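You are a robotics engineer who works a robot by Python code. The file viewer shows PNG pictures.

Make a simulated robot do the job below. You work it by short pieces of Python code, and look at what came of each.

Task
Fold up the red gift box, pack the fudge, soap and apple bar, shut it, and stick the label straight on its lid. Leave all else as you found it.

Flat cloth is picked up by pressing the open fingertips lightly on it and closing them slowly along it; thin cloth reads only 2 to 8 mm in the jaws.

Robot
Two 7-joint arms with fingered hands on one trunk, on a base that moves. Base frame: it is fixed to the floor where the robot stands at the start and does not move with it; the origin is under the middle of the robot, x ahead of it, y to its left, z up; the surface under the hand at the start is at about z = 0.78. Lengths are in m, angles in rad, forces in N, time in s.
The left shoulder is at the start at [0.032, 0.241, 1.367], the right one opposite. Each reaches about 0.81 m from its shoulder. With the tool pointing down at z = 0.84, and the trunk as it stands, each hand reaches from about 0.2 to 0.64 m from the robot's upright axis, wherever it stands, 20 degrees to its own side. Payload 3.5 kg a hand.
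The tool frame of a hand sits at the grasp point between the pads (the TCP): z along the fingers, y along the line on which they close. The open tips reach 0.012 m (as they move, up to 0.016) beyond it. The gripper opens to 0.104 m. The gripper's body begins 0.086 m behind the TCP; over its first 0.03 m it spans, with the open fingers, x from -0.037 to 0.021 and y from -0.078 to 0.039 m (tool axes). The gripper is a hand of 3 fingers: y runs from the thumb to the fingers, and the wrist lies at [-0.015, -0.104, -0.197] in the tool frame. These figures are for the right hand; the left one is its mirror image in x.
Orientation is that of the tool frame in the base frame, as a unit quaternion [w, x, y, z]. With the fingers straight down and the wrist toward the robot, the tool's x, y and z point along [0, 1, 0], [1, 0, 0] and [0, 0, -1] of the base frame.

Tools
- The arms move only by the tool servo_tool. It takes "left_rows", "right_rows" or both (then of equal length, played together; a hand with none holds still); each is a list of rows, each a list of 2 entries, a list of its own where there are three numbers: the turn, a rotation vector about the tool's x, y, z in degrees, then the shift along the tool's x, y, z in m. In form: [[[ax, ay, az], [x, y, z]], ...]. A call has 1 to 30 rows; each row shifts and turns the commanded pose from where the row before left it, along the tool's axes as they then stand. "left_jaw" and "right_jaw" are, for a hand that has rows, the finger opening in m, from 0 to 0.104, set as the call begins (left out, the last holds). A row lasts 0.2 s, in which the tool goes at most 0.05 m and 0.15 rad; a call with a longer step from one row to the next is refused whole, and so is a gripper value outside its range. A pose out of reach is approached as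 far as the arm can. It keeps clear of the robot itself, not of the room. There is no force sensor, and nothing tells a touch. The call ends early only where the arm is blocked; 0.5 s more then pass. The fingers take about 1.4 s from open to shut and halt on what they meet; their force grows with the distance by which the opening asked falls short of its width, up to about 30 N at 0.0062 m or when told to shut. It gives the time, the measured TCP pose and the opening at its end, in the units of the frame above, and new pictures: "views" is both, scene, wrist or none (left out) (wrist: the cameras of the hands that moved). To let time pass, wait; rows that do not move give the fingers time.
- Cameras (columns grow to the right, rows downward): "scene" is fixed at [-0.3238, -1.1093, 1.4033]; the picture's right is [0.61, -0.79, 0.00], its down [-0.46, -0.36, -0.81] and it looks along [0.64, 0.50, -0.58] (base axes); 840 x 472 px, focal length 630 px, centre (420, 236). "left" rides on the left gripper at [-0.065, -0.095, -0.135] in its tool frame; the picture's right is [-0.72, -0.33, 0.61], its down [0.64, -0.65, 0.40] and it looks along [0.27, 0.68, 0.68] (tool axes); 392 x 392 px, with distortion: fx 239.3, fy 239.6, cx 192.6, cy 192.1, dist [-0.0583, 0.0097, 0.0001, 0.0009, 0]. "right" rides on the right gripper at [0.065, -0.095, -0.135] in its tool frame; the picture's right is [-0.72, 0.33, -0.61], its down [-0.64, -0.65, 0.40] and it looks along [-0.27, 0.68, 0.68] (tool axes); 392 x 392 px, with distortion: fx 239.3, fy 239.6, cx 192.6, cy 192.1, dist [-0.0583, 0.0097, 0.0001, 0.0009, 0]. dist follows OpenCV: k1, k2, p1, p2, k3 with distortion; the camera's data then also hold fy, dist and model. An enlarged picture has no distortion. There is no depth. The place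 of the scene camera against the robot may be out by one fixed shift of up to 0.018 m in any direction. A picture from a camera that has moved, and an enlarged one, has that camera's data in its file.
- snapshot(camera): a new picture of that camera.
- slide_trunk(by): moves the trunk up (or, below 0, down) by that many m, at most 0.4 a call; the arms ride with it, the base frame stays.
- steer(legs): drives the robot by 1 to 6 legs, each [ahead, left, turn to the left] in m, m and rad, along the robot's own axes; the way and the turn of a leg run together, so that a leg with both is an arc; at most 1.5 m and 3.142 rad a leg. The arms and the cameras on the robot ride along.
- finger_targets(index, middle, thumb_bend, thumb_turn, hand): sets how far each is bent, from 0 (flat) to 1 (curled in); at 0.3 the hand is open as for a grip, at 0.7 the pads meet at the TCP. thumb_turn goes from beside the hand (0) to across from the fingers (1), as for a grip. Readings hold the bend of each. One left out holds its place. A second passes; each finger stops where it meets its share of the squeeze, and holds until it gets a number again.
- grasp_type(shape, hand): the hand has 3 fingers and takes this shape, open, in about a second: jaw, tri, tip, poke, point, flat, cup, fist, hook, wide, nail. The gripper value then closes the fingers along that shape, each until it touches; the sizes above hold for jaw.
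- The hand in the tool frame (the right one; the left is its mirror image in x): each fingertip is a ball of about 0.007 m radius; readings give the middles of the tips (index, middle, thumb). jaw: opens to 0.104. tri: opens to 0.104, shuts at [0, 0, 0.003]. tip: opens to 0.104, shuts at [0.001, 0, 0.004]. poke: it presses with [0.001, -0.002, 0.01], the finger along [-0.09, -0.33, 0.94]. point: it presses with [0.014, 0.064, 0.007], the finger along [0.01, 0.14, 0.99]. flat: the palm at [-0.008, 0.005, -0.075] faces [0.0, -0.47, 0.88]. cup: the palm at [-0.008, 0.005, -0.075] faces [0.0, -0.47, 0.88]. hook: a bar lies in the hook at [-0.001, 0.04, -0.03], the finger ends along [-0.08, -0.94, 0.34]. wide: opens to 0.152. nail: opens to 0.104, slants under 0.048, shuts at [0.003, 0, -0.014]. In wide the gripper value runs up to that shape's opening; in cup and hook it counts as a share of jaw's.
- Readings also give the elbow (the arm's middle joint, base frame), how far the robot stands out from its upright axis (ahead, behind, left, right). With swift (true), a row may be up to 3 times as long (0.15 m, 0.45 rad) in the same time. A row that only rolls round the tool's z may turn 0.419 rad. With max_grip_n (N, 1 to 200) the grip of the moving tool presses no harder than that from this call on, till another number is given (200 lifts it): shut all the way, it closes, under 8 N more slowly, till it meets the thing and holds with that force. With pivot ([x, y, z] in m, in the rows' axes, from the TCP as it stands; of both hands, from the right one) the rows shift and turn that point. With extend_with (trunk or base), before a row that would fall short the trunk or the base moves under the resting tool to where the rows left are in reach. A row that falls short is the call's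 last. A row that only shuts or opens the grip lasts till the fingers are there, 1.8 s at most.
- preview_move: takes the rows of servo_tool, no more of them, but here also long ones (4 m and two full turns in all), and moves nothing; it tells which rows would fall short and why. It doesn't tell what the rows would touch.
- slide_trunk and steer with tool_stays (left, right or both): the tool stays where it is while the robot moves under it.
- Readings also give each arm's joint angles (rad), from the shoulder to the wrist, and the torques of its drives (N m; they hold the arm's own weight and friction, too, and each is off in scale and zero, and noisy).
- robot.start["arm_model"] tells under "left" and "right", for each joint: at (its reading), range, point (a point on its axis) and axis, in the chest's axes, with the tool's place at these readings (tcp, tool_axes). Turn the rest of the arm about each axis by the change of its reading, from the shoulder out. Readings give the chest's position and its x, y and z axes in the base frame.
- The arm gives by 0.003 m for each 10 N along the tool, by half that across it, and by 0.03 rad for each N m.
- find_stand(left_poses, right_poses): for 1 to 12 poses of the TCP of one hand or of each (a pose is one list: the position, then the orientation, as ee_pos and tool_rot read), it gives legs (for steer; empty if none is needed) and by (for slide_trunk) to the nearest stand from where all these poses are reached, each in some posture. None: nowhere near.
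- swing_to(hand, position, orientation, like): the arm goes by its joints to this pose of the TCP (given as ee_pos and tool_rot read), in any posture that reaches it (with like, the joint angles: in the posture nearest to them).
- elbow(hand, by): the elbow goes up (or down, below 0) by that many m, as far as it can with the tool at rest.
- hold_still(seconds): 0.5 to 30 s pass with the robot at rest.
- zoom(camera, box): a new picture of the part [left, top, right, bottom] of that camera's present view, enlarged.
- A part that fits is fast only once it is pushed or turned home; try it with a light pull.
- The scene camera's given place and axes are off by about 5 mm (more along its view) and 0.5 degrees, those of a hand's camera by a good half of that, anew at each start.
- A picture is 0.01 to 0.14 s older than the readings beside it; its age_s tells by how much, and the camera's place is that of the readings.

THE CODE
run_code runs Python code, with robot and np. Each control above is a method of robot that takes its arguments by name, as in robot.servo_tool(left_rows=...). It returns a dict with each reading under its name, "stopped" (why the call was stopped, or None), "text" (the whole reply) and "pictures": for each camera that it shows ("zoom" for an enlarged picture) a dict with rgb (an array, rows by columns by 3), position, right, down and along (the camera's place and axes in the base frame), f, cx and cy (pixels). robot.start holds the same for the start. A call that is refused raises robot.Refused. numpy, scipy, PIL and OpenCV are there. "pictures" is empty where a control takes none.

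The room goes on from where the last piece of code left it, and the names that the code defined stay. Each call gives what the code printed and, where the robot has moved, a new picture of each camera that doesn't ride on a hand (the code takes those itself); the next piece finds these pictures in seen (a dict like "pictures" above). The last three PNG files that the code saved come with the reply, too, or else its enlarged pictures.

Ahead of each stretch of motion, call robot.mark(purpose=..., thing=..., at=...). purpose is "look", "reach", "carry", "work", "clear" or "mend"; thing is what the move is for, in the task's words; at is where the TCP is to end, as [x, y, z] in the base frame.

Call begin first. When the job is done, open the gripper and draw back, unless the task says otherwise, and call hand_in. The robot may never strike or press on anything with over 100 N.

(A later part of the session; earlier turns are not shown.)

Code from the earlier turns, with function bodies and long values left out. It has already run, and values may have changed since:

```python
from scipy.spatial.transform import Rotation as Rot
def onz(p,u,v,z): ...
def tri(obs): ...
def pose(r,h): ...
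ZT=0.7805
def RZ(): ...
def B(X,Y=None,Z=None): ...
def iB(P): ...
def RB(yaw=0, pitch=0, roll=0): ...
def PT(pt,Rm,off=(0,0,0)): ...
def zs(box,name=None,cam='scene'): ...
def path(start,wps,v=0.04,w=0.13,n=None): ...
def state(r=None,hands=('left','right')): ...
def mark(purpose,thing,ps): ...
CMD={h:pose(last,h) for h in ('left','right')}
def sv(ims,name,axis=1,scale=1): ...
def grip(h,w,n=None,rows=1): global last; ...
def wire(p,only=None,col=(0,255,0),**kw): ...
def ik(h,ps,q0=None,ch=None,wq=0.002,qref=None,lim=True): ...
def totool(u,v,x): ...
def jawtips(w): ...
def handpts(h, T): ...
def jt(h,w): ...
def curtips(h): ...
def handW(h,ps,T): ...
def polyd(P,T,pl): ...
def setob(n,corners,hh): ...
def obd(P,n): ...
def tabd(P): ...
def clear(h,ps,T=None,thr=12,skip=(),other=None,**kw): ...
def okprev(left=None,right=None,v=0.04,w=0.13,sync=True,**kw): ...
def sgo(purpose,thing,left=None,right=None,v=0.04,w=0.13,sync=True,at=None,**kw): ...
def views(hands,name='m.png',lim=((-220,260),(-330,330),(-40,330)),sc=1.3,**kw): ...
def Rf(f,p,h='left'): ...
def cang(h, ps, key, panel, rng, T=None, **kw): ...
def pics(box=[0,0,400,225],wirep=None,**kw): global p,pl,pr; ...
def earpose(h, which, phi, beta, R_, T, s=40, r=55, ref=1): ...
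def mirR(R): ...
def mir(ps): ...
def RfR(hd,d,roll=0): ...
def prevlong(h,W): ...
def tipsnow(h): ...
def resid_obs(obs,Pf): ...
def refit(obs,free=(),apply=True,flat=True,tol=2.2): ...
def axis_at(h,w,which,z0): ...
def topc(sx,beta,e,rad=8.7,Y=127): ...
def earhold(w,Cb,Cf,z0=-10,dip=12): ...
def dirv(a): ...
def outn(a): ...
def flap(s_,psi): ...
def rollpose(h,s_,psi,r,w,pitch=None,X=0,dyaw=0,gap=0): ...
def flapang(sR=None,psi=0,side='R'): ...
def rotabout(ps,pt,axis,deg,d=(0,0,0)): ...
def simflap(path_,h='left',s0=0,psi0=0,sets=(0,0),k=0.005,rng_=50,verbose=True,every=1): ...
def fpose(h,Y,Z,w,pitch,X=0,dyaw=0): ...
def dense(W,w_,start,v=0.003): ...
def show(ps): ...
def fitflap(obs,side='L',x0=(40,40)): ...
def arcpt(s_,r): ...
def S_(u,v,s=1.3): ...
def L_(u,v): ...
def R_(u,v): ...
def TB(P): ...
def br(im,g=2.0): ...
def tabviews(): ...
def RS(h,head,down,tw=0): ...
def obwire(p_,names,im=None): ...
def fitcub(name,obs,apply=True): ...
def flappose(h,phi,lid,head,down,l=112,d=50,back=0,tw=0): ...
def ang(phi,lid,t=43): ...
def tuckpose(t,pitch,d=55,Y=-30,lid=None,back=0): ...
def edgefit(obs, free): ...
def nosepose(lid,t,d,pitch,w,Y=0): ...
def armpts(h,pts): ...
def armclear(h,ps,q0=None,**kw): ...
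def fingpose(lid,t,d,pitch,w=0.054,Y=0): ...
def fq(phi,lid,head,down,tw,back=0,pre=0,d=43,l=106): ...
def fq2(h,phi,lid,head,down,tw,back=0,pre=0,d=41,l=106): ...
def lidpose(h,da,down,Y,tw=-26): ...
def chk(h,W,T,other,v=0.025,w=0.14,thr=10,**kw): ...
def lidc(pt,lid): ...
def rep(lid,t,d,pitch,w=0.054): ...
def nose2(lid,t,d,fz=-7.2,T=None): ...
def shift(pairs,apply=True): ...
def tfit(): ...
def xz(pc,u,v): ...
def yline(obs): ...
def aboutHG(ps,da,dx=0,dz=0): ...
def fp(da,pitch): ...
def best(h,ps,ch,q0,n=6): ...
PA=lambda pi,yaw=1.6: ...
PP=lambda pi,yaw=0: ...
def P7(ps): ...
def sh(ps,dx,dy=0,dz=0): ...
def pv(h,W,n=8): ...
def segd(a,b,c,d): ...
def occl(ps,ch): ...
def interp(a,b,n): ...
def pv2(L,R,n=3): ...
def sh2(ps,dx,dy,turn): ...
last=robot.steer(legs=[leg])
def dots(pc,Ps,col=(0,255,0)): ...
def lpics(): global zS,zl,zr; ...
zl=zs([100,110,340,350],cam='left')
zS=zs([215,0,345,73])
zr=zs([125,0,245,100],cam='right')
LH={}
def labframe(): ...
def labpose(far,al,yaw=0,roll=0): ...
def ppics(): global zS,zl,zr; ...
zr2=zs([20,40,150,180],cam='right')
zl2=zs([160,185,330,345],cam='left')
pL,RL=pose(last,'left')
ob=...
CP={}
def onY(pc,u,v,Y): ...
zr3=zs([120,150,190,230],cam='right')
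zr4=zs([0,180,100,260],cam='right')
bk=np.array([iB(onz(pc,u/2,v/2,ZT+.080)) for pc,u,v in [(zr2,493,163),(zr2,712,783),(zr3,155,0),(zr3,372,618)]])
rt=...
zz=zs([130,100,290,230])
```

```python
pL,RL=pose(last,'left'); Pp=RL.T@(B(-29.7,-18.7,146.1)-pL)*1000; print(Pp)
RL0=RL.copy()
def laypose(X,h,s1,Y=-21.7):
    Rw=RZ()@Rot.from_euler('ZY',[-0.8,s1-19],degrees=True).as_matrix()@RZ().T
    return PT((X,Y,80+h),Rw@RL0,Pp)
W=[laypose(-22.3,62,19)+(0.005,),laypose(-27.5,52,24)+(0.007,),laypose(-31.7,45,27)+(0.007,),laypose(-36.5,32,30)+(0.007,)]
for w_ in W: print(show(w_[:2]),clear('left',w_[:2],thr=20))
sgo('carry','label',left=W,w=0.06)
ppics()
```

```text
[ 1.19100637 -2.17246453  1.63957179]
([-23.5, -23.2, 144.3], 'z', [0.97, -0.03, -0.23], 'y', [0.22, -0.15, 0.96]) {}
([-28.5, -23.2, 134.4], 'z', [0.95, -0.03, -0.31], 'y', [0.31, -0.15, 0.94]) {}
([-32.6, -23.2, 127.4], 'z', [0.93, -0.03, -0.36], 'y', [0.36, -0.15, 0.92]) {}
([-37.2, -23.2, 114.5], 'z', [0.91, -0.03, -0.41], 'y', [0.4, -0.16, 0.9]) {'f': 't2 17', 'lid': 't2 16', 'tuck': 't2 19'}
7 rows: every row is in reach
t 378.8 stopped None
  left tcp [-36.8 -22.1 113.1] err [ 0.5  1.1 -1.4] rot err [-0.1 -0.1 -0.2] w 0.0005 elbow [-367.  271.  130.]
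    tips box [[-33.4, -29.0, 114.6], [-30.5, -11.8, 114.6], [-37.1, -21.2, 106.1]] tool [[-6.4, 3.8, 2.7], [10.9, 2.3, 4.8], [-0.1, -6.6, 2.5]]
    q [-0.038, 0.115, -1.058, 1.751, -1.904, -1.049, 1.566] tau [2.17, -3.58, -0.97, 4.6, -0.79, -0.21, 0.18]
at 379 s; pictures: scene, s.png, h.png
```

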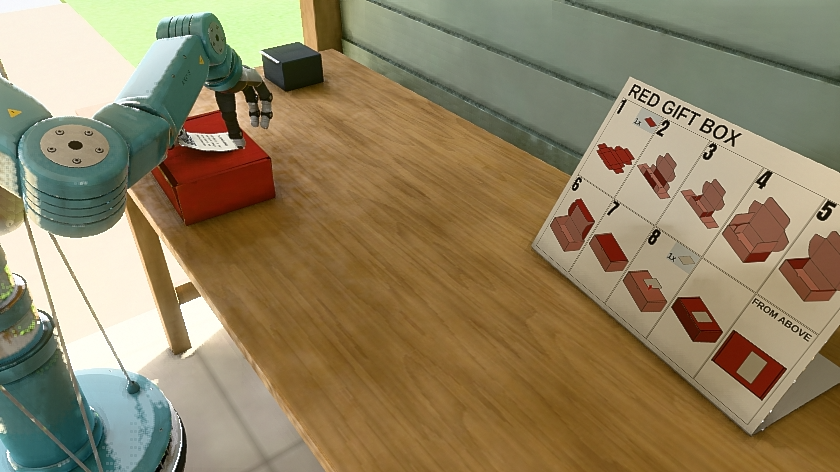

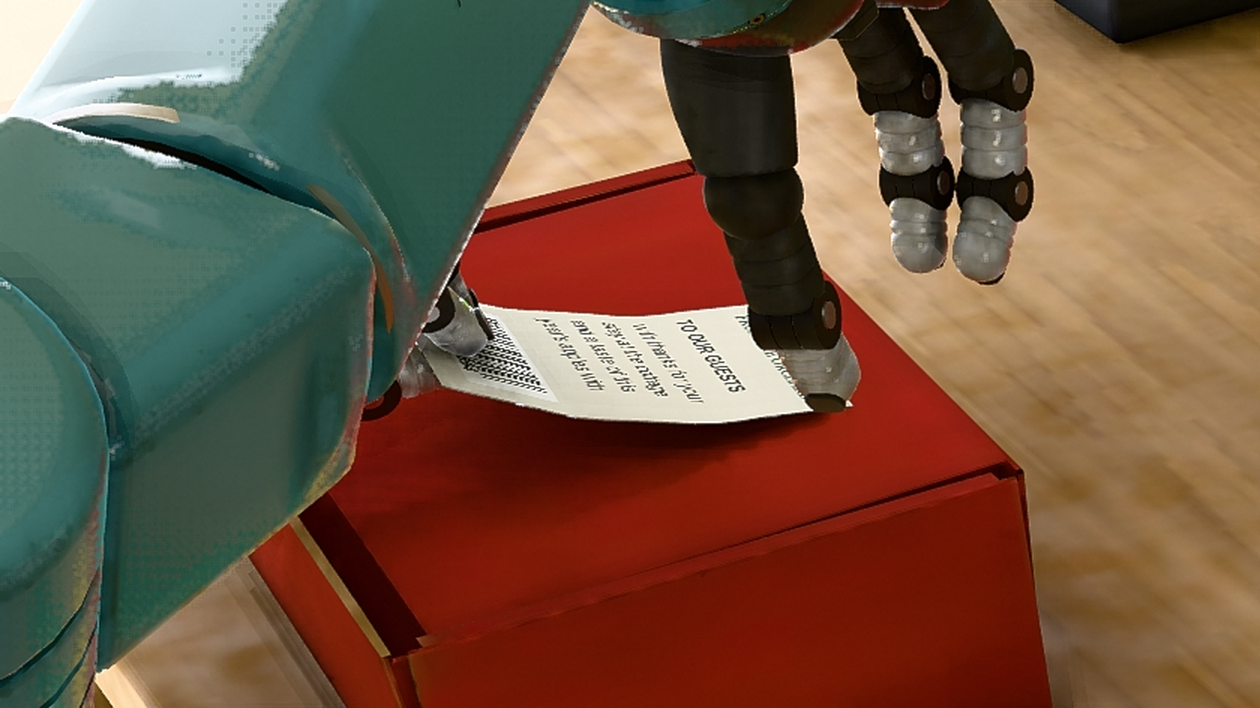

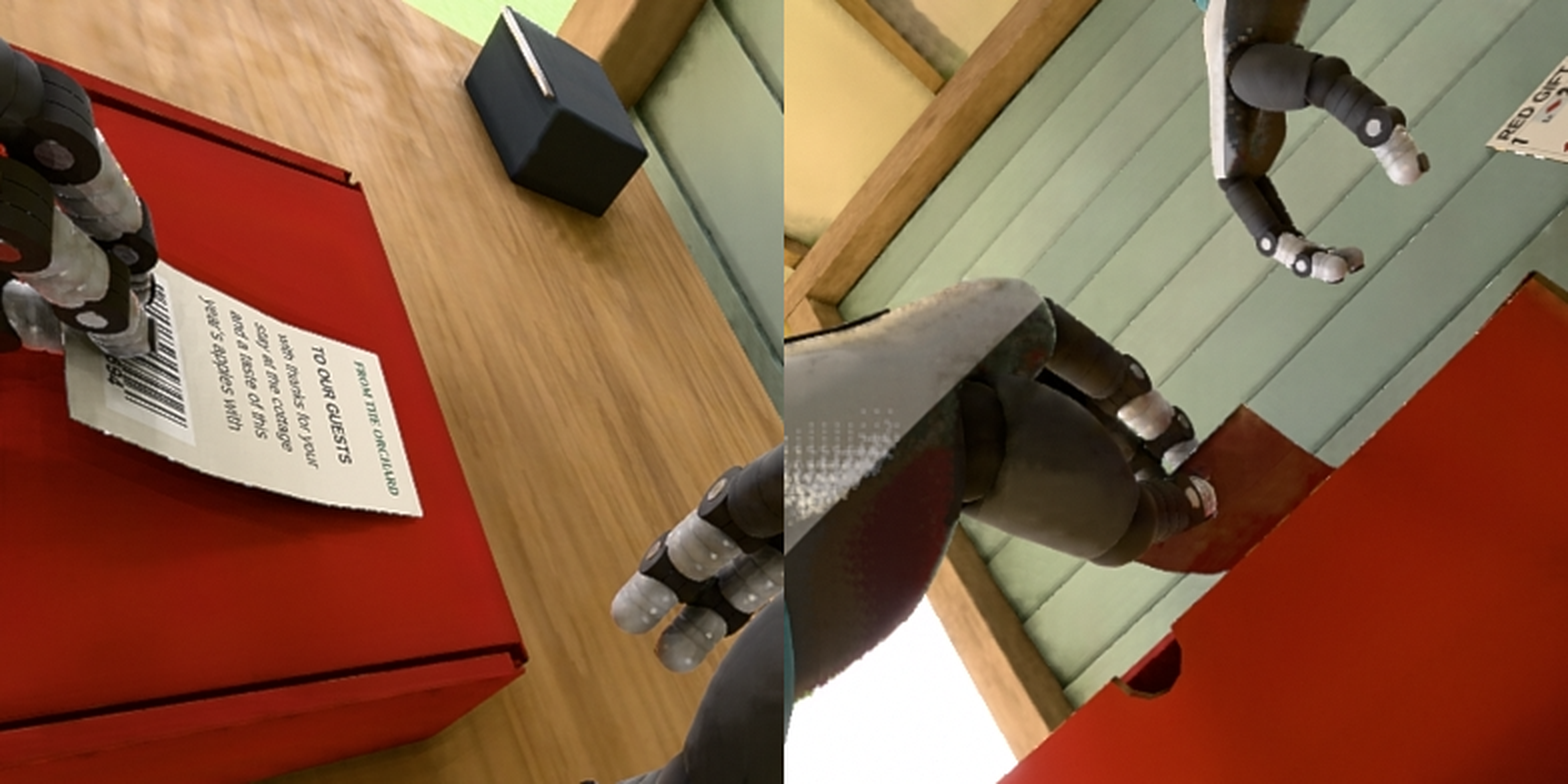

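```python
zr2=zs([10,70,150,200],cam='right'); sv([zr2['rgb']],'h.png',scale=2.5)
FL_=iB(onz(zr,377/2,354/2,ZT+.0803)); FR_=iB(onz(zr,422/2,517/2,ZT+.0803)); print(FL_.round(1),FR_.round(1),'yaw',-np.degrees(np.arctan2(FL_[0]-FR_[0],FL_[1]-FR_[1])))
X,e=tri([(zr,71/2,418/2),(zl,*R_(1243,404))]); NR_=iB(X); print(NR_.round(1),e,'yaw',np.degrees(np.arctan2(FR_[1]-NR_[1],FR_[0]-NR_[0])))
X,e=tri([(zr,422/2,517/2),(zS,853/1.5,406/1.5)]); print('FR',iB(X).round(1),e)
print([onY(zr,u/2,v/2,-59.3).round(1)[[0,2]].tolist() for u,v in [(71,418),(185,463),(310,502),(422,517)]])
```

```text
[63.2 12.3 80.3] [ 58.5 -64.5  80.3] yaw -3.521988132130971
[-47.6 -58.8 115.4] [0.0006556944175087401, 0.0006556944175088436] yaw -3.1230057239036357
FR [ 59.4 -64.   79.7] [0.0004053015734767037, 0.00040530157347675084]
[[-48.0, 117.2], [-21.7, 101.0], [18.4, 81.5], [64.5, 71.4]]
at 379 s; pictures: h.png
```

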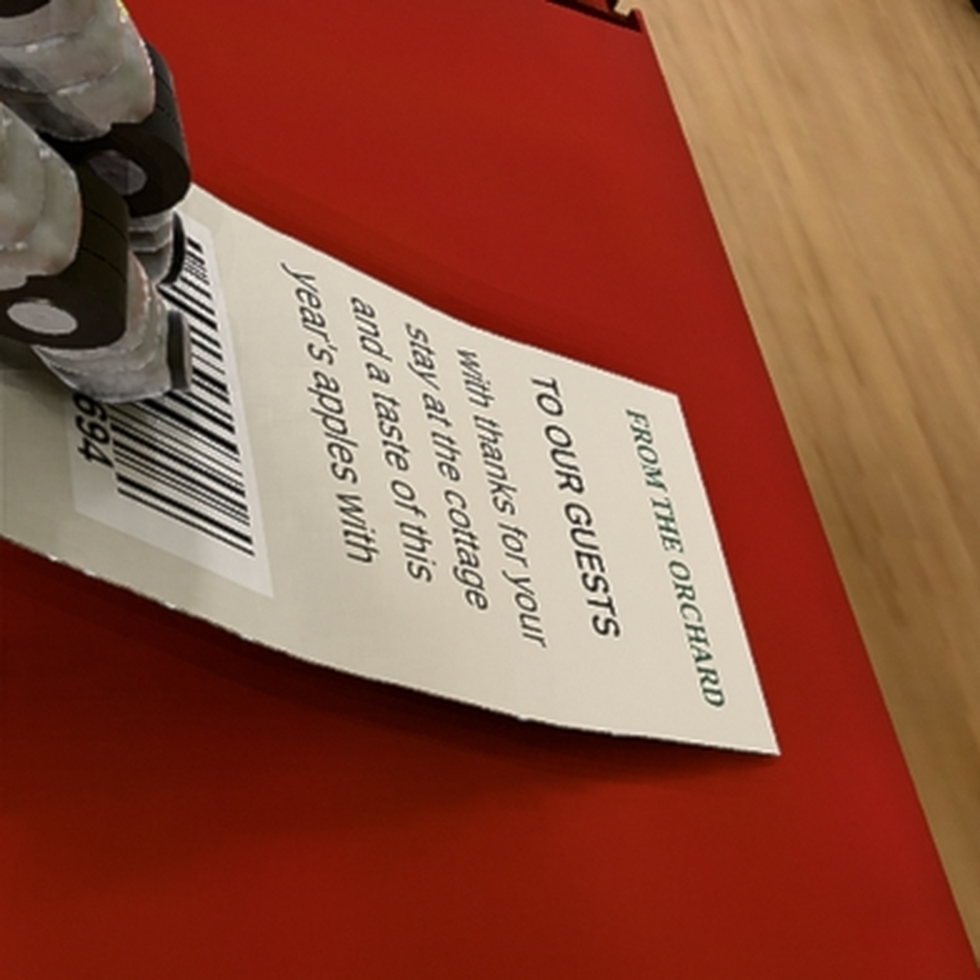

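```python
c=CMD['left'][0]+CMD['left'][1]@Pp/1000; Rw=Rot.from_euler('z',2.4,degrees=True).as_matrix()
W=[(c+Rw@(CMD['left'][0]-c)+RZ()@[-0.0015,-0.0005,0],Rw@CMD['left'][1])]
sgo('carry','label',left=W,w=0.025)
ppics(); zr2=zs([10,70,150,200],cam='right'); sv([zr2['rgb']],'c.png',scale=2.5)
```

```text
2 rows: every row is in reach
t 379.5 stopped None
  left tcp [-36.7 -22.3 113. ] err [ 2.   1.4 -1.5] rot err [-0.2 -0.4 -0. ] w 0.0005 elbow [-365.  260.  129.]
    tips box [[-33.0, -29.2, 114.5], [-30.8, -11.9, 114.5], [-37.1, -21.5, 106.0]] tool [[-6.4, 3.8, 2.7], [10.9, 2.3, 4.8], [-0.1, -6.6, 2.5]]
    q [-0.044, 0.08, -1.058, 1.724, -1.922, -1.086, 1.557] tau [1.2, -3.08, -0.98, 5.07, -0.8, -0.15, 0.07]
at 380 s; pictures: scene, s.png, h.png, c.png
```

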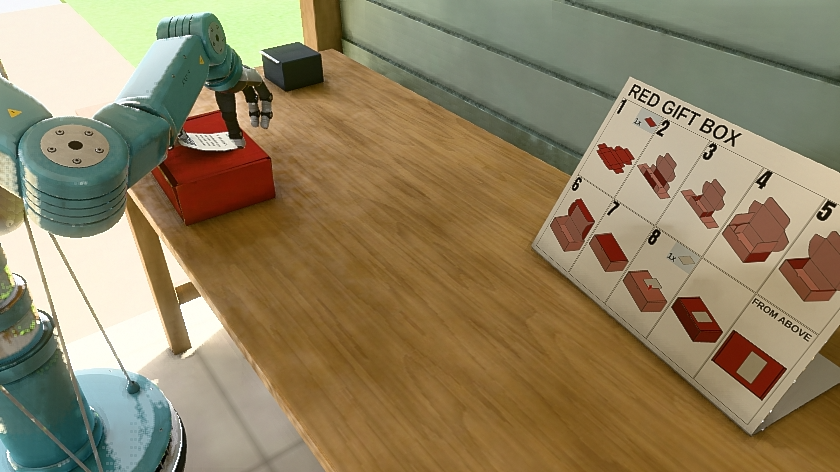

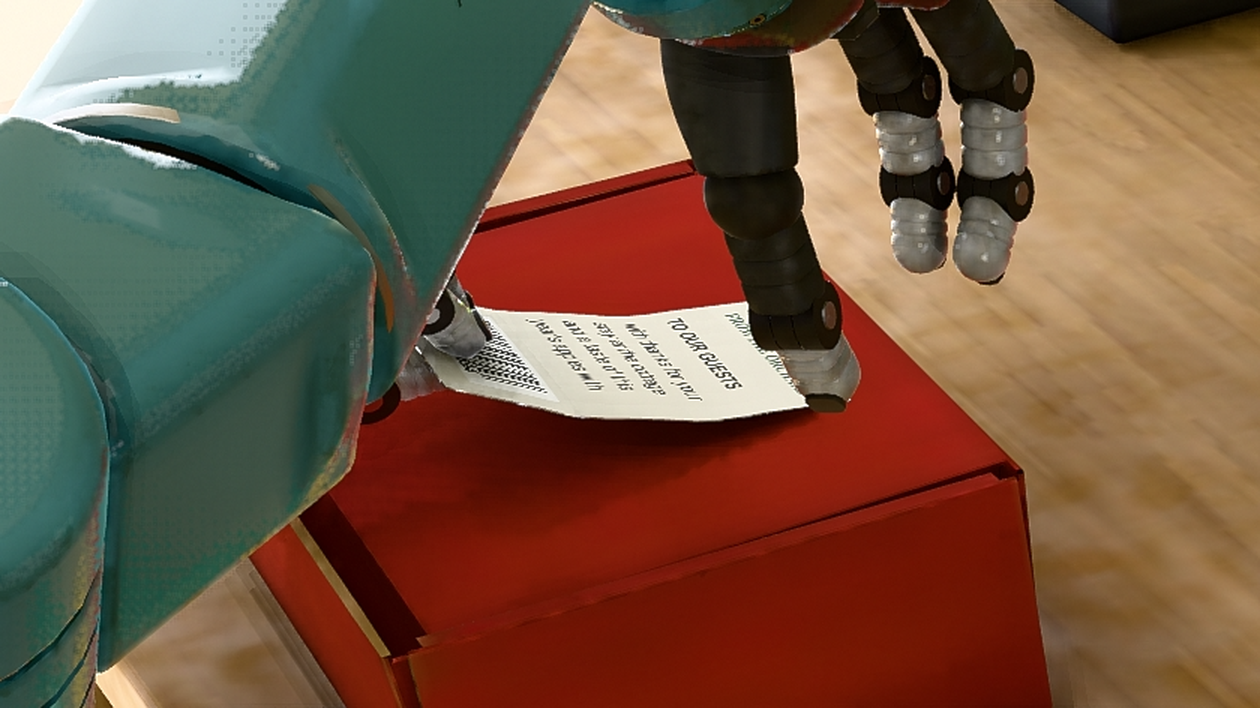

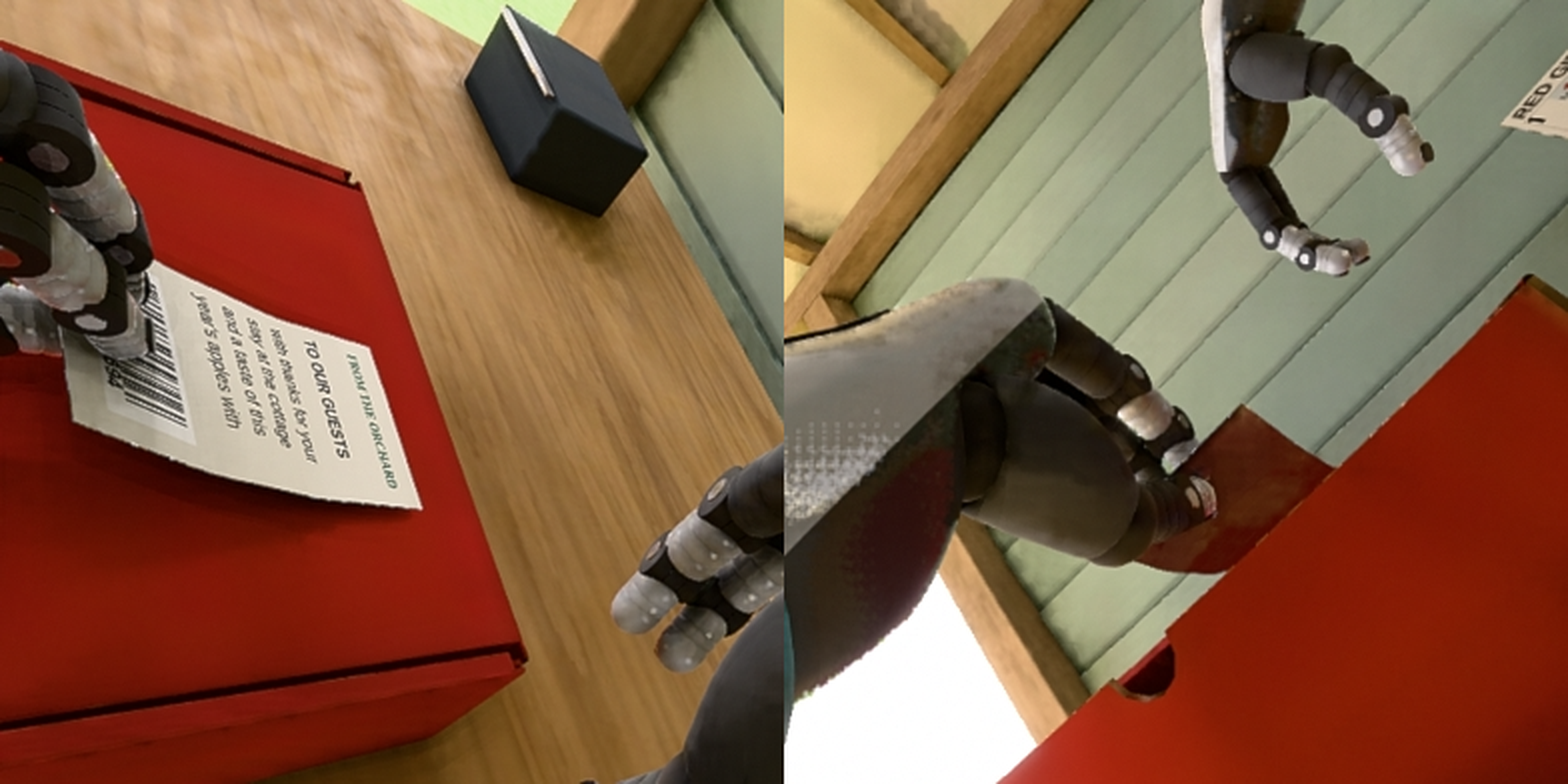

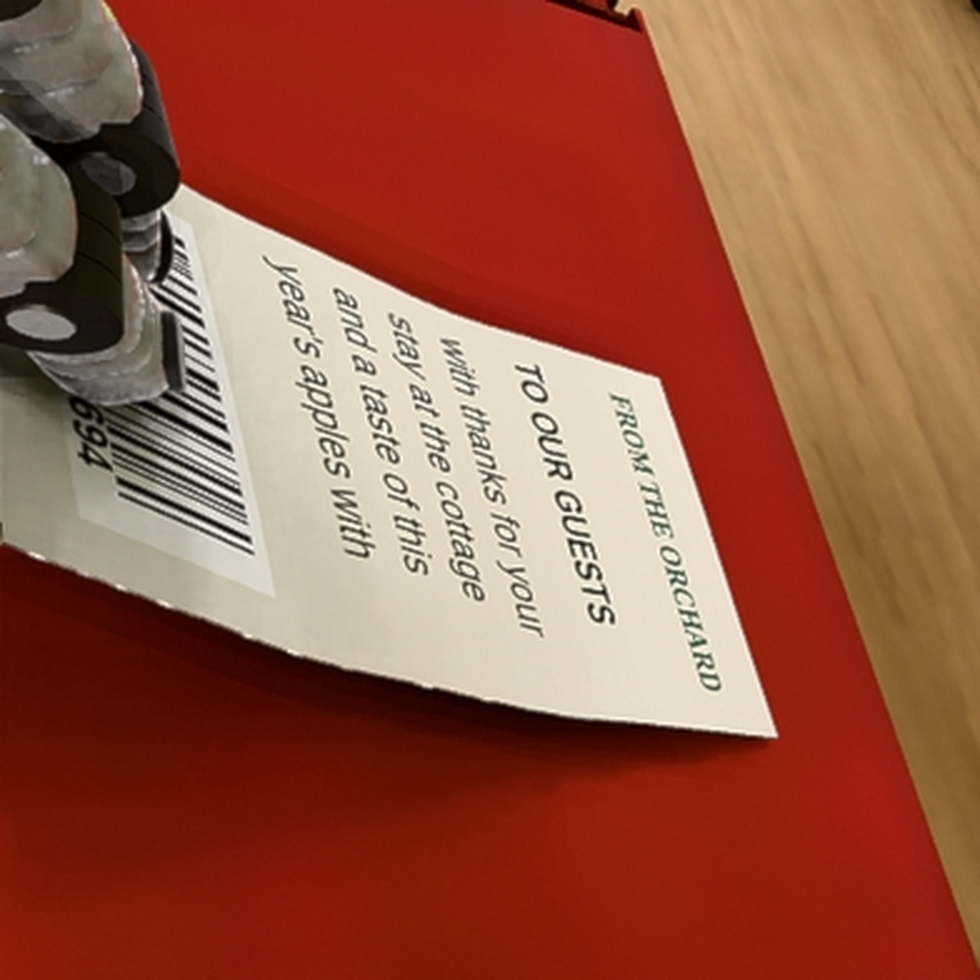

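```python
FL_=iB(onz(zr2,659/2.5,378/2.5,ZT+.0803)); FR_=iB(onz(zr2,778/2.5,738/2.5,ZT+.0803)); print(FL_.round(1),FR_.round(1),'yaw',-np.degrees(np.arctan2(FL_[0]-FR_[0],FL_[1]-FR_[1])))
X,e=tri([(zr,73/2,421/2),(zl,*R_(1243,404))]); NR_=iB(X); print(NR_.round(1),'yaw',np.degrees(np.arctan2(FR_[1]-NR_[1],FR_[0]-NR_[0])))
TR=curtips('right'); print(TR)
for yaw in (60,75,90):
    ps=(B(42,-22,91),RB(yaw,-1,0)); q,e,pts=ik('right',ps); print(yaw,q.round(2),round(e,1),pts[3].round(0),clear('right',ps,thr=30,other=(CMD['left'],None)),iB(ps[0]+TR@ps[1].T/1000).round(1).tolist())
    ps=(B(-40,-22,90),RB(yaw,-1,0)); q,e,pts=ik('right',ps,q); print('   near',q.round(2),round(e,1),pts[3].round(0))
```

```text
[60.6 15.2 80.3] [ 59.8 -61.2  80.3] yaw -0.6242274574594238
[-47.4 -60.2 116. ] yaw -0.5203128841137198
[[  6.3  31.6   4.1]
 [-10.9  31.3   4.2]
 [ -0.9 -32.    2.7]]
60 [ 1.04  0.43 -1.19  1.72  1.01 -1.08 -0.01] 0.0 [-158. -344.  266.] {'b': 'm3 9', 'lid': 'm3 -1'} [[52.3, 8.5, 86.3], [67.1, -0.4, 86.3], [26.8, -50.2, 88.9]]
   near [ 0.93  0.53 -1.21  2.05  0.83 -1.16  0.2 ] 0.0 [-190. -370.  248.]
75 [ 1.06  0.4  -1.16  1.6   1.23 -1.12 -0.4 ] 0.0 [-151. -335.  269.] {'b': 'm3 16', 'lid': 'm3 -1'} [[44.1, 10.1, 86.3], [60.6, 5.3, 86.3], [34.6, -53.2, 88.9]]
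   near [ 0.95  0.52 -1.19  1.96  1.07 -1.14 -0.17] 0.0 [-184. -367.  252.]
90 [ 1.07  0.33 -1.11  1.47  1.38 -1.23 -0.76] 0.1 [-143. -317.  269.] {'b': 'm3 24', 'lid': 'm3 -1'} [[35.7, 9.5, 86.3], [52.9, 9.2, 86.3], [42.9, -54.0, 88.9]]
   near [ 0.95  0.47 -1.14  1.85  1.26 -1.22 -0.52] 0.0 [-178. -354.  250.]
at 380 s; pictures: none, as the robot has not moved
```

```python
Rp_=RB(89.4,1.5,0)
W=[(B(43,-75,130),RB(74,2,0)),(B(43,-23,101),Rp_),(B(43,-23,87.5),Rp_,0.006)]
print([clear('right',ps,jt('right',0.036),thr=15,other=(CMD['left'],None)) for ps in path(CMD['right'],W,0.03,0.14)])
r0=last
sgo('work','label',right=W,v=0.03,w=0.14,rj=0.036,max_grip_n=200)
ppics()
```

```text
[{}, {}, {}, {}, {}, {}, {'lid': 't3 13'}, {'lid': 't3 5'}, {'lid': 't3 -1'}, {'lid': 't3 -4'}]
10 rows: every row is in reach
t 381.8 stopped None
  right tcp [ 44.3 -21.8  92.9] err [1.3 1.2 5.4] rot err [0.1 0.2 0.1] w 0.0363 elbow [-141. -323.  274.]
    tips box [[38.9, 3.4, 89.6], [55.5, 3.0, 89.8], [43.5, -46.3, 88.7]] tool [[5.7, 25.1, 3.9], [-10.9, 24.9, 3.6], [0.5, -24.6, 3.6]]
    q [1.098, 0.358, -1.159, 1.454, 1.456, -1.161, -0.78] tau [9.31, -0.96, 2.01, 1.91, -0.35, 0.07, 0.05]
at 382 s; pictures: scene, s.png, h.png
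```

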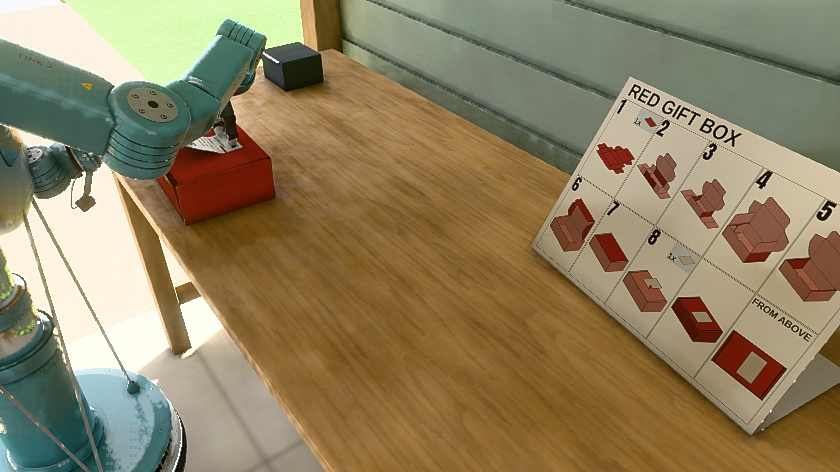

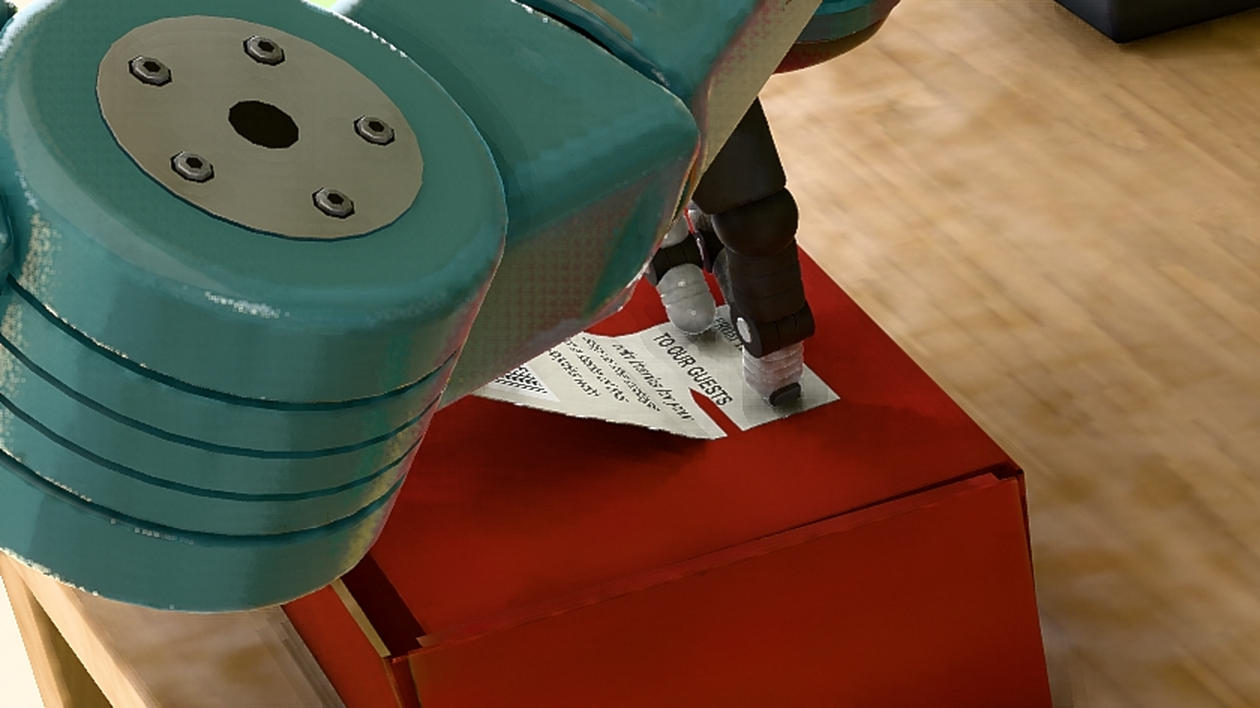

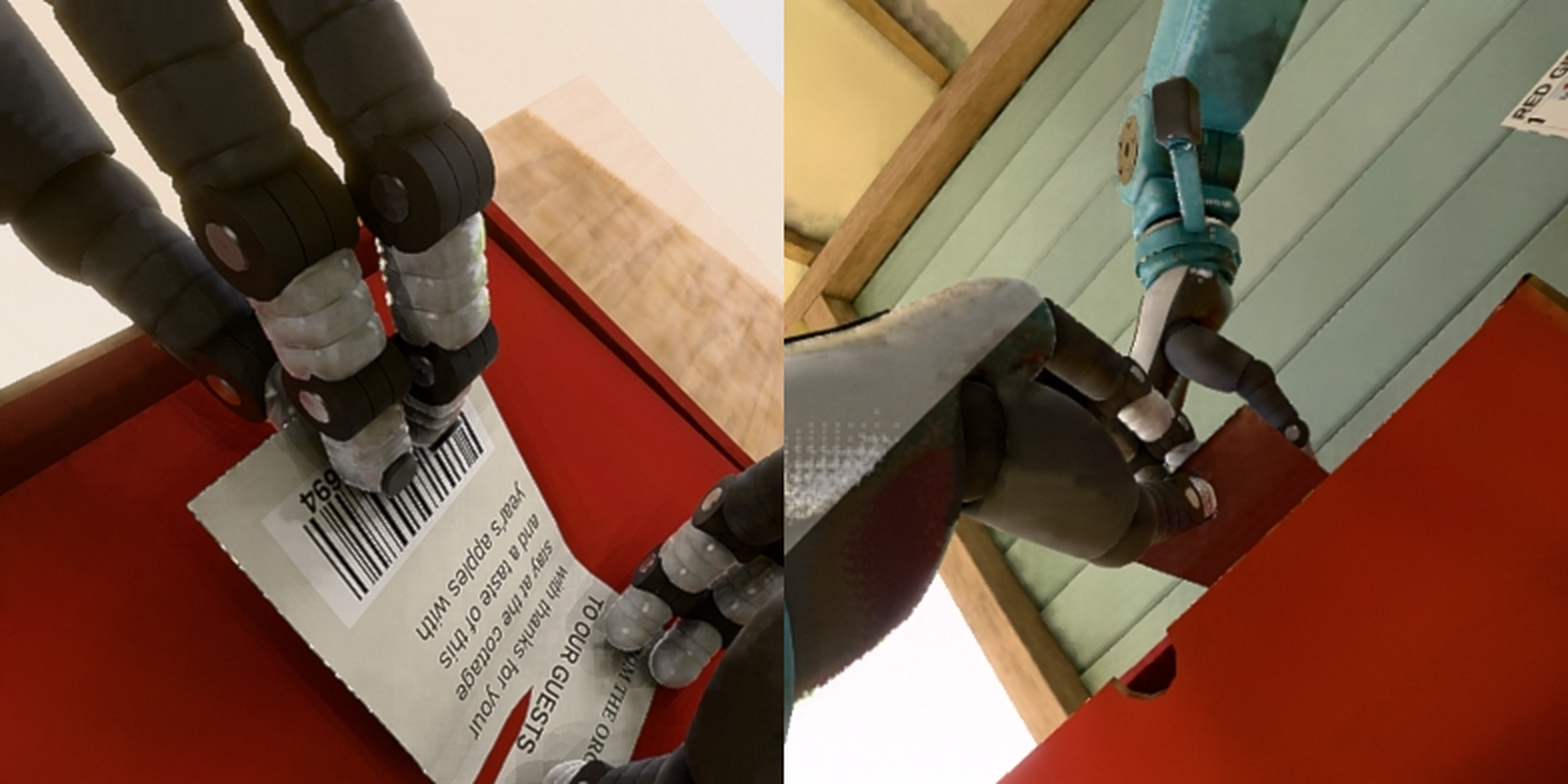

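```python
Rc=CMD['left'][1]
W=[(B(-66,-20,121),Rc,0.012),(B(-80,60,150),RB(-6,55,-4)),(B(-60,240,170),RB(-15,40,0))]
P_=path(CMD['left'],W,0.04,0.13)
for ps in P_: print(show(ps)[0],clear('left',ps,jt('left',0.014),thr=20,other=(CMD['right'],None)))
okprev(left=W)
mark('clear','label',W[-1])
grip('left',0.014)
sgo(None,None,left=W[:1],v=0.012)
ppics()
```

```text
[-53.2, -26.3, 115.6] {'f': 't2 11', 'lid': 't2 11', 'tuck': 't2 12'}
[-63.1, -23.8, 118.6] {'f': 't2 13', 'lid': 't3 17', 'tuck': 't3 18'}
[-67.5, -13.8, 124.0] {'f': 't2 19'}
[-74.1, 20.8, 138.1] {}
[-80.1, 60.7, 150.1] {}
[-82.1, 95.1, 156.3] {}
[-80.9, 130.3, 161.7] {}
[-76.6, 166.3, 166.1] {}
[-69.5, 202.9, 169.0] {}
[-60.0, 240.0, 170.0] {}
10 rows: left hand would fall short: row 2, 3, 4, 5, 6, 7, 8, 9, 10 (row 2: the arm would meet the robot's body; short by 0.009 m and 0.0 rad; the last pose is in reach with the trunk moved by 0.05 m; with extend_with the robot looks for a place from which the rows are in reach)
left fingertips at the last pose, as now bent (base frame): [[0.275, 0.087, 0.95], [0.283, 0.101, 0.948], [0.271, 0.096, 0.944]]
grip left 0.0191 None t 383.3
3 rows: left hand would fall short: row 2 (row 2: the arm would meet the robot's body; short by 0.005 m and 0.0 rad; the last pose is in reach with the trunk moved by 0.05 m; with extend_with the robot looks for a place from which the rows are in reach)
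left fingertips at the last pose, as now bent (base frame): [[0.196, -0.162, 0.911], [0.202, -0.146, 0.913], [0.185, -0.148, 0.882]]
Traceback (most recent call last):
  File "code305", line 8, in <module>
    sgo(None,None,left=W[:1],v=0.012)
    ~~~^^^^^^^^^^^^^^^^^^^^^^^^^^^^^^
  File "code106", line 64, in sgo
    if not okprev(left,right,v,w,sync): raise RuntimeError('not in reach')
                                        ^^^^^^^^^^^^^^^^^^^^^^^^^^^^^^^^^^
RuntimeError: not in reach
at 383 s; pictures: scene
```

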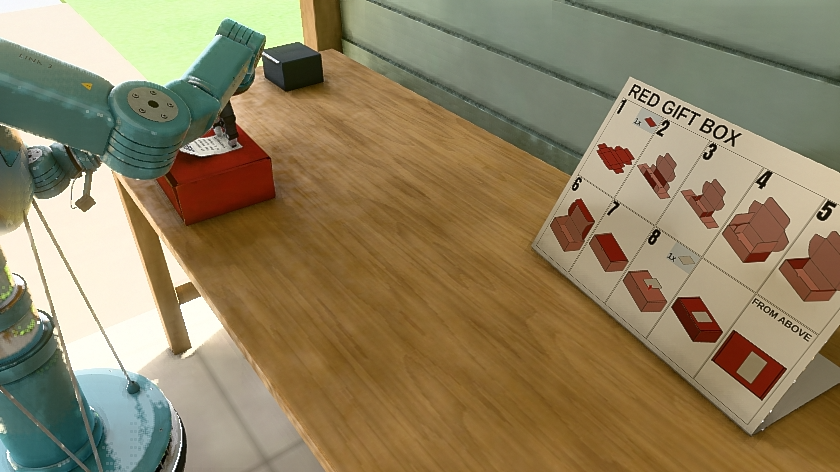

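```python
state(hands=('left',)); ppics()
def yawed(pt,yaw,pitch=0):
    Rw=RZ()@Rot.from_euler('ZY',[yaw,pitch],degrees=True).as_matrix()@RZ().T; return (B(pt),Rw@Rc)
for nm,W in (('a',[yawed((-62,-10,120),-10,5)+(0.012,),yawed((-68,60,145),-25,12),(B(-50,240,170),RB(-20,40,0))]),
             ('b',[yawed((-62,-5,119),-16,8)+(0.012,),yawed((-66,60,145),-30,15),(B(-50,240,170),RB(-20,40,0))])):
    print(nm); okprev(left=W)
    for ps in path(CMD['left'],W,0.04,0.13)[:7]: print(show(ps)[0],iB(ps[0]+ps[1]@curtips('left')[2]/1000).round(1),clear('left',ps,thr=20,other=(CMD['right'],None)))
```

```text
t 383.3 stopped None
  left tcp [-38.3 -23.3 112.7] err [ 0.4  0.4 -1.8] rot err [-0.3 -0.2 -0.1] w 0.0191 elbow [-372.  263.  132.]
    tips box [[-29.5, -31.8, 123.0], [-28.1, -14.5, 125.2], [-43.7, -21.0, 93.5]] tool [[-6.7, 14.0, 3.8], [10.8, 14.2, 4.2], [-0.5, -19.9, 2.9]]
    q [-0.044, 0.082, -1.058, 1.724, -1.922, -1.086, 1.557] tau [1.93, -3.49, -0.3, 5.01, -0.69, -0.37, 0.05]
a
10 rows: left hand would fall short: row 2, 3, 4, 5, 6, 7, 8, 9, 10 (row 2: the arm would meet the robot's body; short by 0.009 m and 0.052 rad; the last pose is in reach with the trunk moved by 0.05 m; with extend_with the robot looks for a place from which the rows are in reach)
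left fingertips at the last pose, as now bent (base frame): [[0.29, 0.078, 0.956], [0.301, 0.092, 0.956], [0.272, 0.099, 0.935]]
[-50.7, -23.4, 115.5] [-56.7 -20.7  96.5] {'f': 't2 8', 'lid': 't2 8', 'tuck': 't2 9'}
[-59.3, -15.9, 118.2] [-65.7 -12.7  99.4] {'f': 't2 10', 'lid': 't3 13', 'tuck': 't3 14'}
[-63.6, -1.9, 123.0] [-70.5   2.  104.5] {'f': 't2 16', 'lid': 't3 19'}
[-66.4, 27.2, 134.6] [-73.6  32.5 116.6] {}
[-68.0, 60.7, 145.2] [-75.6  66.8 127.5] {}
[-68.0, 92.9, 152.0] [-76.2  98.9 134.6] {}
[-66.1, 126.8, 158.2] [-75.1 132.7 141.3] {}
b
11 rows: left hand would fall short: row 2, 3, 4, 5, 6, 7, 8, 9, 10, 11 (row 2: the arm would meet the robot's body; short by 0.003 m and 0.035 rad; the last pose is in reach with the trunk moved by 0.05 m; with extend_with the robot looks for a place from which the rows are in reach)
left fingertips at the last pose, as now bent (base frame): [[0.291, 0.078, 0.956], [0.301, 0.092, 0.956], [0.273, 0.099, 0.935]]
[-48.9, -23.2, 115.0] [-55.1 -20.3  96.1] {'f': 't2 9', 'lid': 't2 7', 'tuck': 't2 9'}
[-56.7, -16.2, 116.6] [-63.5 -12.5  98. ] {'f': 't2 10', 'lid': 't3 11', 'tuck': 't3 13'}
[-61.9, -5.2, 118.9] [-69.1  -0.8 100.7] {'f': 't2 14', 'lid': 't3 15', 'tuck': 't3 16'}
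[-64.6, 14.7, 127.2] [-72.1  20.3 109.4] {}
[-65.7, 44.1, 140.0] [-73.3  50.9 122.7] {}
[-66.1, 73.3, 148.1] [-74.1  80.5 131.1] {}
[-65.3, 103.3, 154.5] [-73.8 110.4 137.7] {}
at 383 s; pictures: scene, s.png, h.png
```

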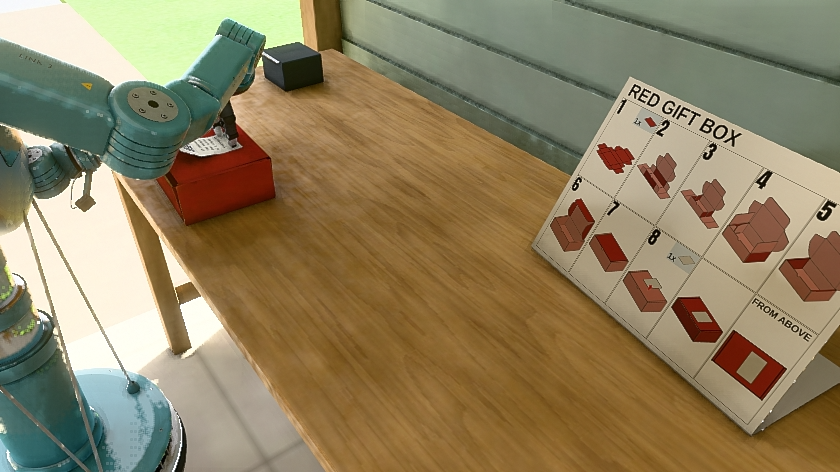

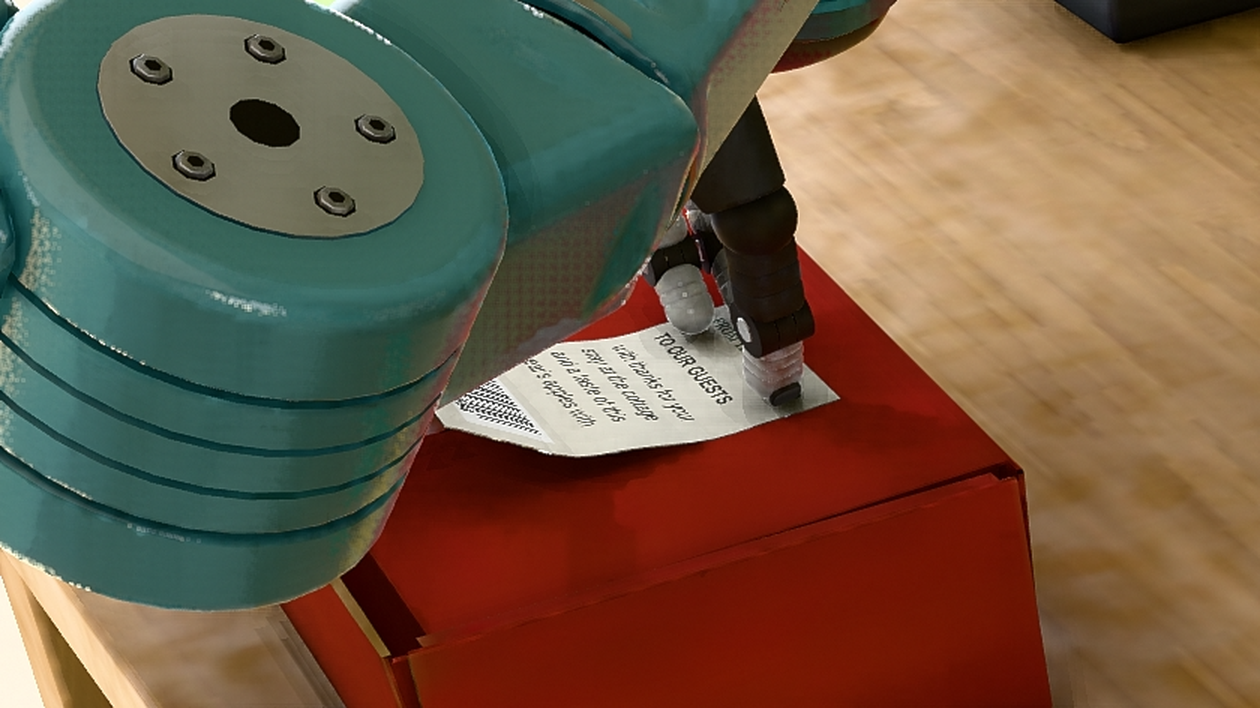

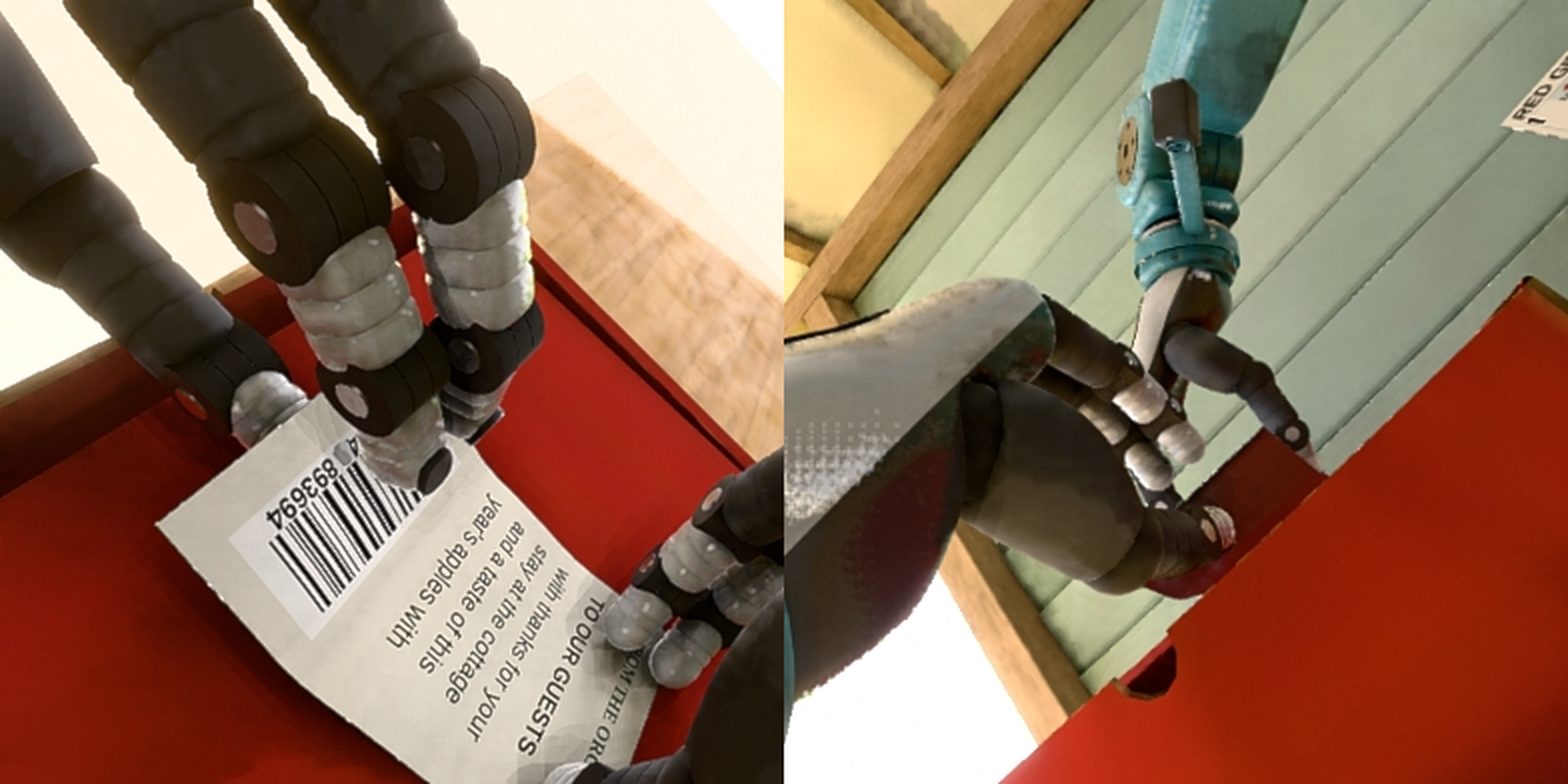

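```python
c0=iB(CMD['left'][0]); print(c0)
opts={'c':[yawed((-44,5,115),-3,2)+(0.015,),yawed((-48,45,119),-8,5)+(0.022,),yawed((-45,120,160),-15,14),(B(-30,250,175),RB(-20,40,0))],
      'd':[yawed((-40,5,114.5),-2,1)+(0.015,),yawed((-42,48,118),-6,4)+(0.022,),yawed((-38,120,160),-14,14),(B(-20,250,175),RB(-20,40,0))]}
for nm,W in opts.items():
    print(nm); okprev(left=W)
    for ps in path(CMD['left'],W,0.04,0.13)[:9]: print(show(ps)[0],iB(ps[0]+ps[1]@curtips('left')[2]/1000).round(1),clear('left',ps,thr=20,other=(CMD['right'],None)))
```

```text
[-38.66228754 -23.69599367 114.47985324]
c
10 rows: left hand would fall short: row 8, 9, 10 (row 8: joint 4 at its end (1 is at the shoulder); short by 0.025 m and 0.052 rad; the last pose is in reach with the trunk moved by 0.05 m; with extend_with the robot looks for a place from which the rows are in reach)
left fingertips at the last pose, as now bent (base frame): [[0.313, 0.082, 0.961], [0.323, 0.095, 0.961], [0.295, 0.102, 0.94]]
[-41.2, -11.7, 114.6] [-47.   -9.3  95.5] {'f': 't2 8', 'lid': 't2 6', 'tuck': 't2 7'}
[-43.7, 3.2, 115.0] [-49.7   5.8  95.9] {'f': 't2 9', 'lid': 't2 6', 'tuck': 't2 8'}
[-46.0, 20.8, 116.0] [-52.4  23.6  97.1] {'f': 't2 10', 'lid': 't2 8', 'tuck': 't2 10'}
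[-47.8, 42.4, 118.6] [-54.6  45.7 100. ] {'f': 't2 14', 'lid': 't2 12', 'tuck': 't2 13'}
[-48.0, 70.9, 132.3] [-55.5  74.8 114. ] {}
[-46.0, 105.2, 154.6] [-54.7 109.9 137. ] {}
[-43.5, 139.7, 163.9] [-53.1 144.6 146.9] {}
[-40.0, 175.2, 169.7] [-50.6 180.  153.3] {}
[-35.5, 211.9, 173.6] [-47.2 216.5 157.9] {}
d
10 rows: left hand would fall short: row 8, 9, 10 (row 8: joint 4 at its end (1 is at the shoulder); short by 0.023 m and 0.052 rad; the last pose is in reach with the trunk moved by 0.05 m; with extend_with the robot looks for a place from which the rows are in reach)
left fingertips at the last pose, as now bent (base frame): [[0.322, 0.079, 0.961], [0.332, 0.092, 0.961], [0.304, 0.099, 0.94]]
[-39.2, -11.3, 114.5] [-44.8  -8.9  95.3] {'f': 't2 8', 'lid': 't2 5', 'tuck': 't2 8'}
[-39.9, 3.9, 114.5] [-45.7   6.4  95.4] {'f': 't2 9', 'lid': 't2 6', 'tuck': 't2 8'}
[-41.0, 21.8, 115.3] [-47.   24.5  96.2] {'f': 't2 10', 'lid': 't2 7', 'tuck': 't2 9'}
[-41.9, 43.5, 117.5] [-48.4  46.4  98.6] {'f': 't2 13', 'lid': 't2 10', 'tuck': 't2 11'}
[-41.5, 71.3, 130.2] [-48.8  74.9 111.8] {}
[-39.3, 105.0, 154.0] [-47.9 109.5 136.4] {}
[-36.1, 139.3, 163.9] [-45.9 144.  146.9] {}
[-31.9, 174.7, 169.7] [-42.7 179.4 153.4] {}
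[-26.5, 211.6, 173.6] [-38.3 216.2 157.9] {}
at 383 s; pictures: scene
```

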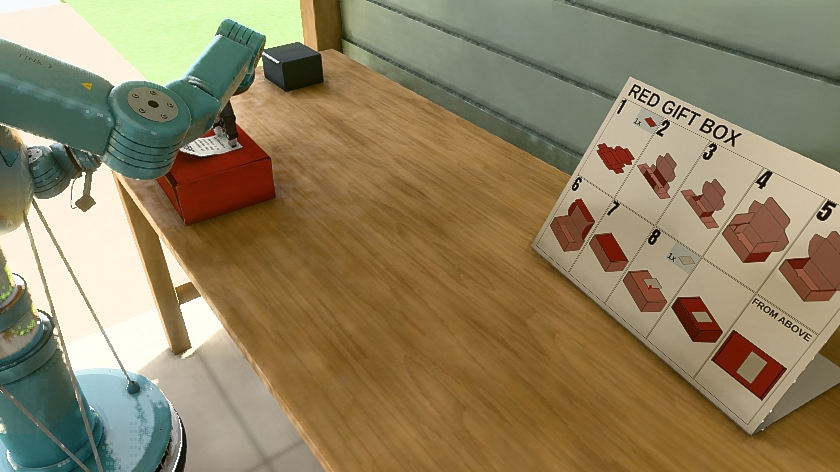

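```python
W=[yawed((-45,5,117),-3,2)+(0.015,),yawed((-48,45,121),-8,5)+(0.022,),yawed((-30,110,145),-12,8),(B(20,220,150),RB(-10,55,0))]
for ps in path(CMD['left'],W,0.04,0.13): print(show(ps)[0],clear('left',ps,thr=20,other=(CMD['right'],None)))
if okprev(left=W):
    sgo('clear','label',left=W[:2],at=W[-1])
    ppics()
```

```text
[-41.8, -11.3, 115.5] {'f': 't2 9', 'lid': 't2 6', 'tuck': 't2 8'}
[-44.8, 4.1, 116.9] {'f': 't2 11', 'lid': 't2 9', 'tuck': 't2 10'}
[-47.2, 22.6, 118.5] {'f': 't2 13', 'lid': 't2 11', 'tuck': 't2 12'}
[-48.0, 45.8, 121.1] {'f': 't2 16', 'lid': 't2 14', 'tuck': 't2 16'}
[-40.7, 78.9, 134.8] {}
[-28.0, 115.5, 145.5] {}
[-14.4, 150.3, 147.9] {}
[1.6, 185.1, 149.5] {}
[20.0, 220.0, 150.0] {}
9 rows: every row is in reach
4 rows: every row is in reach
t 384.6 stopped None
  left tcp [-47.1  45.6 119.7] err [ 0.9  0.6 -1.3] rot err [-0.   0.2 -0.1] w 0.0163 elbow [-384.  354.  153.]
    tips box [[-38.6, 35.8, 129.1], [-34.8, 52.8, 131.3], [-52.4, 51.4, 104.3]] tool [[-6.7, 14.0, 3.8], [10.8, 14.2, 4.2], [2.7, -16.9, 2.3]]
    q [-0.141, 0.389, -0.976, 2.068, -1.721, -0.911, 1.506] tau [0.4, 0.58, -0.23, 5.38, -0.75, -0.12, 0.15]
at 385 s; pictures: scene, s.png, h.png
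```

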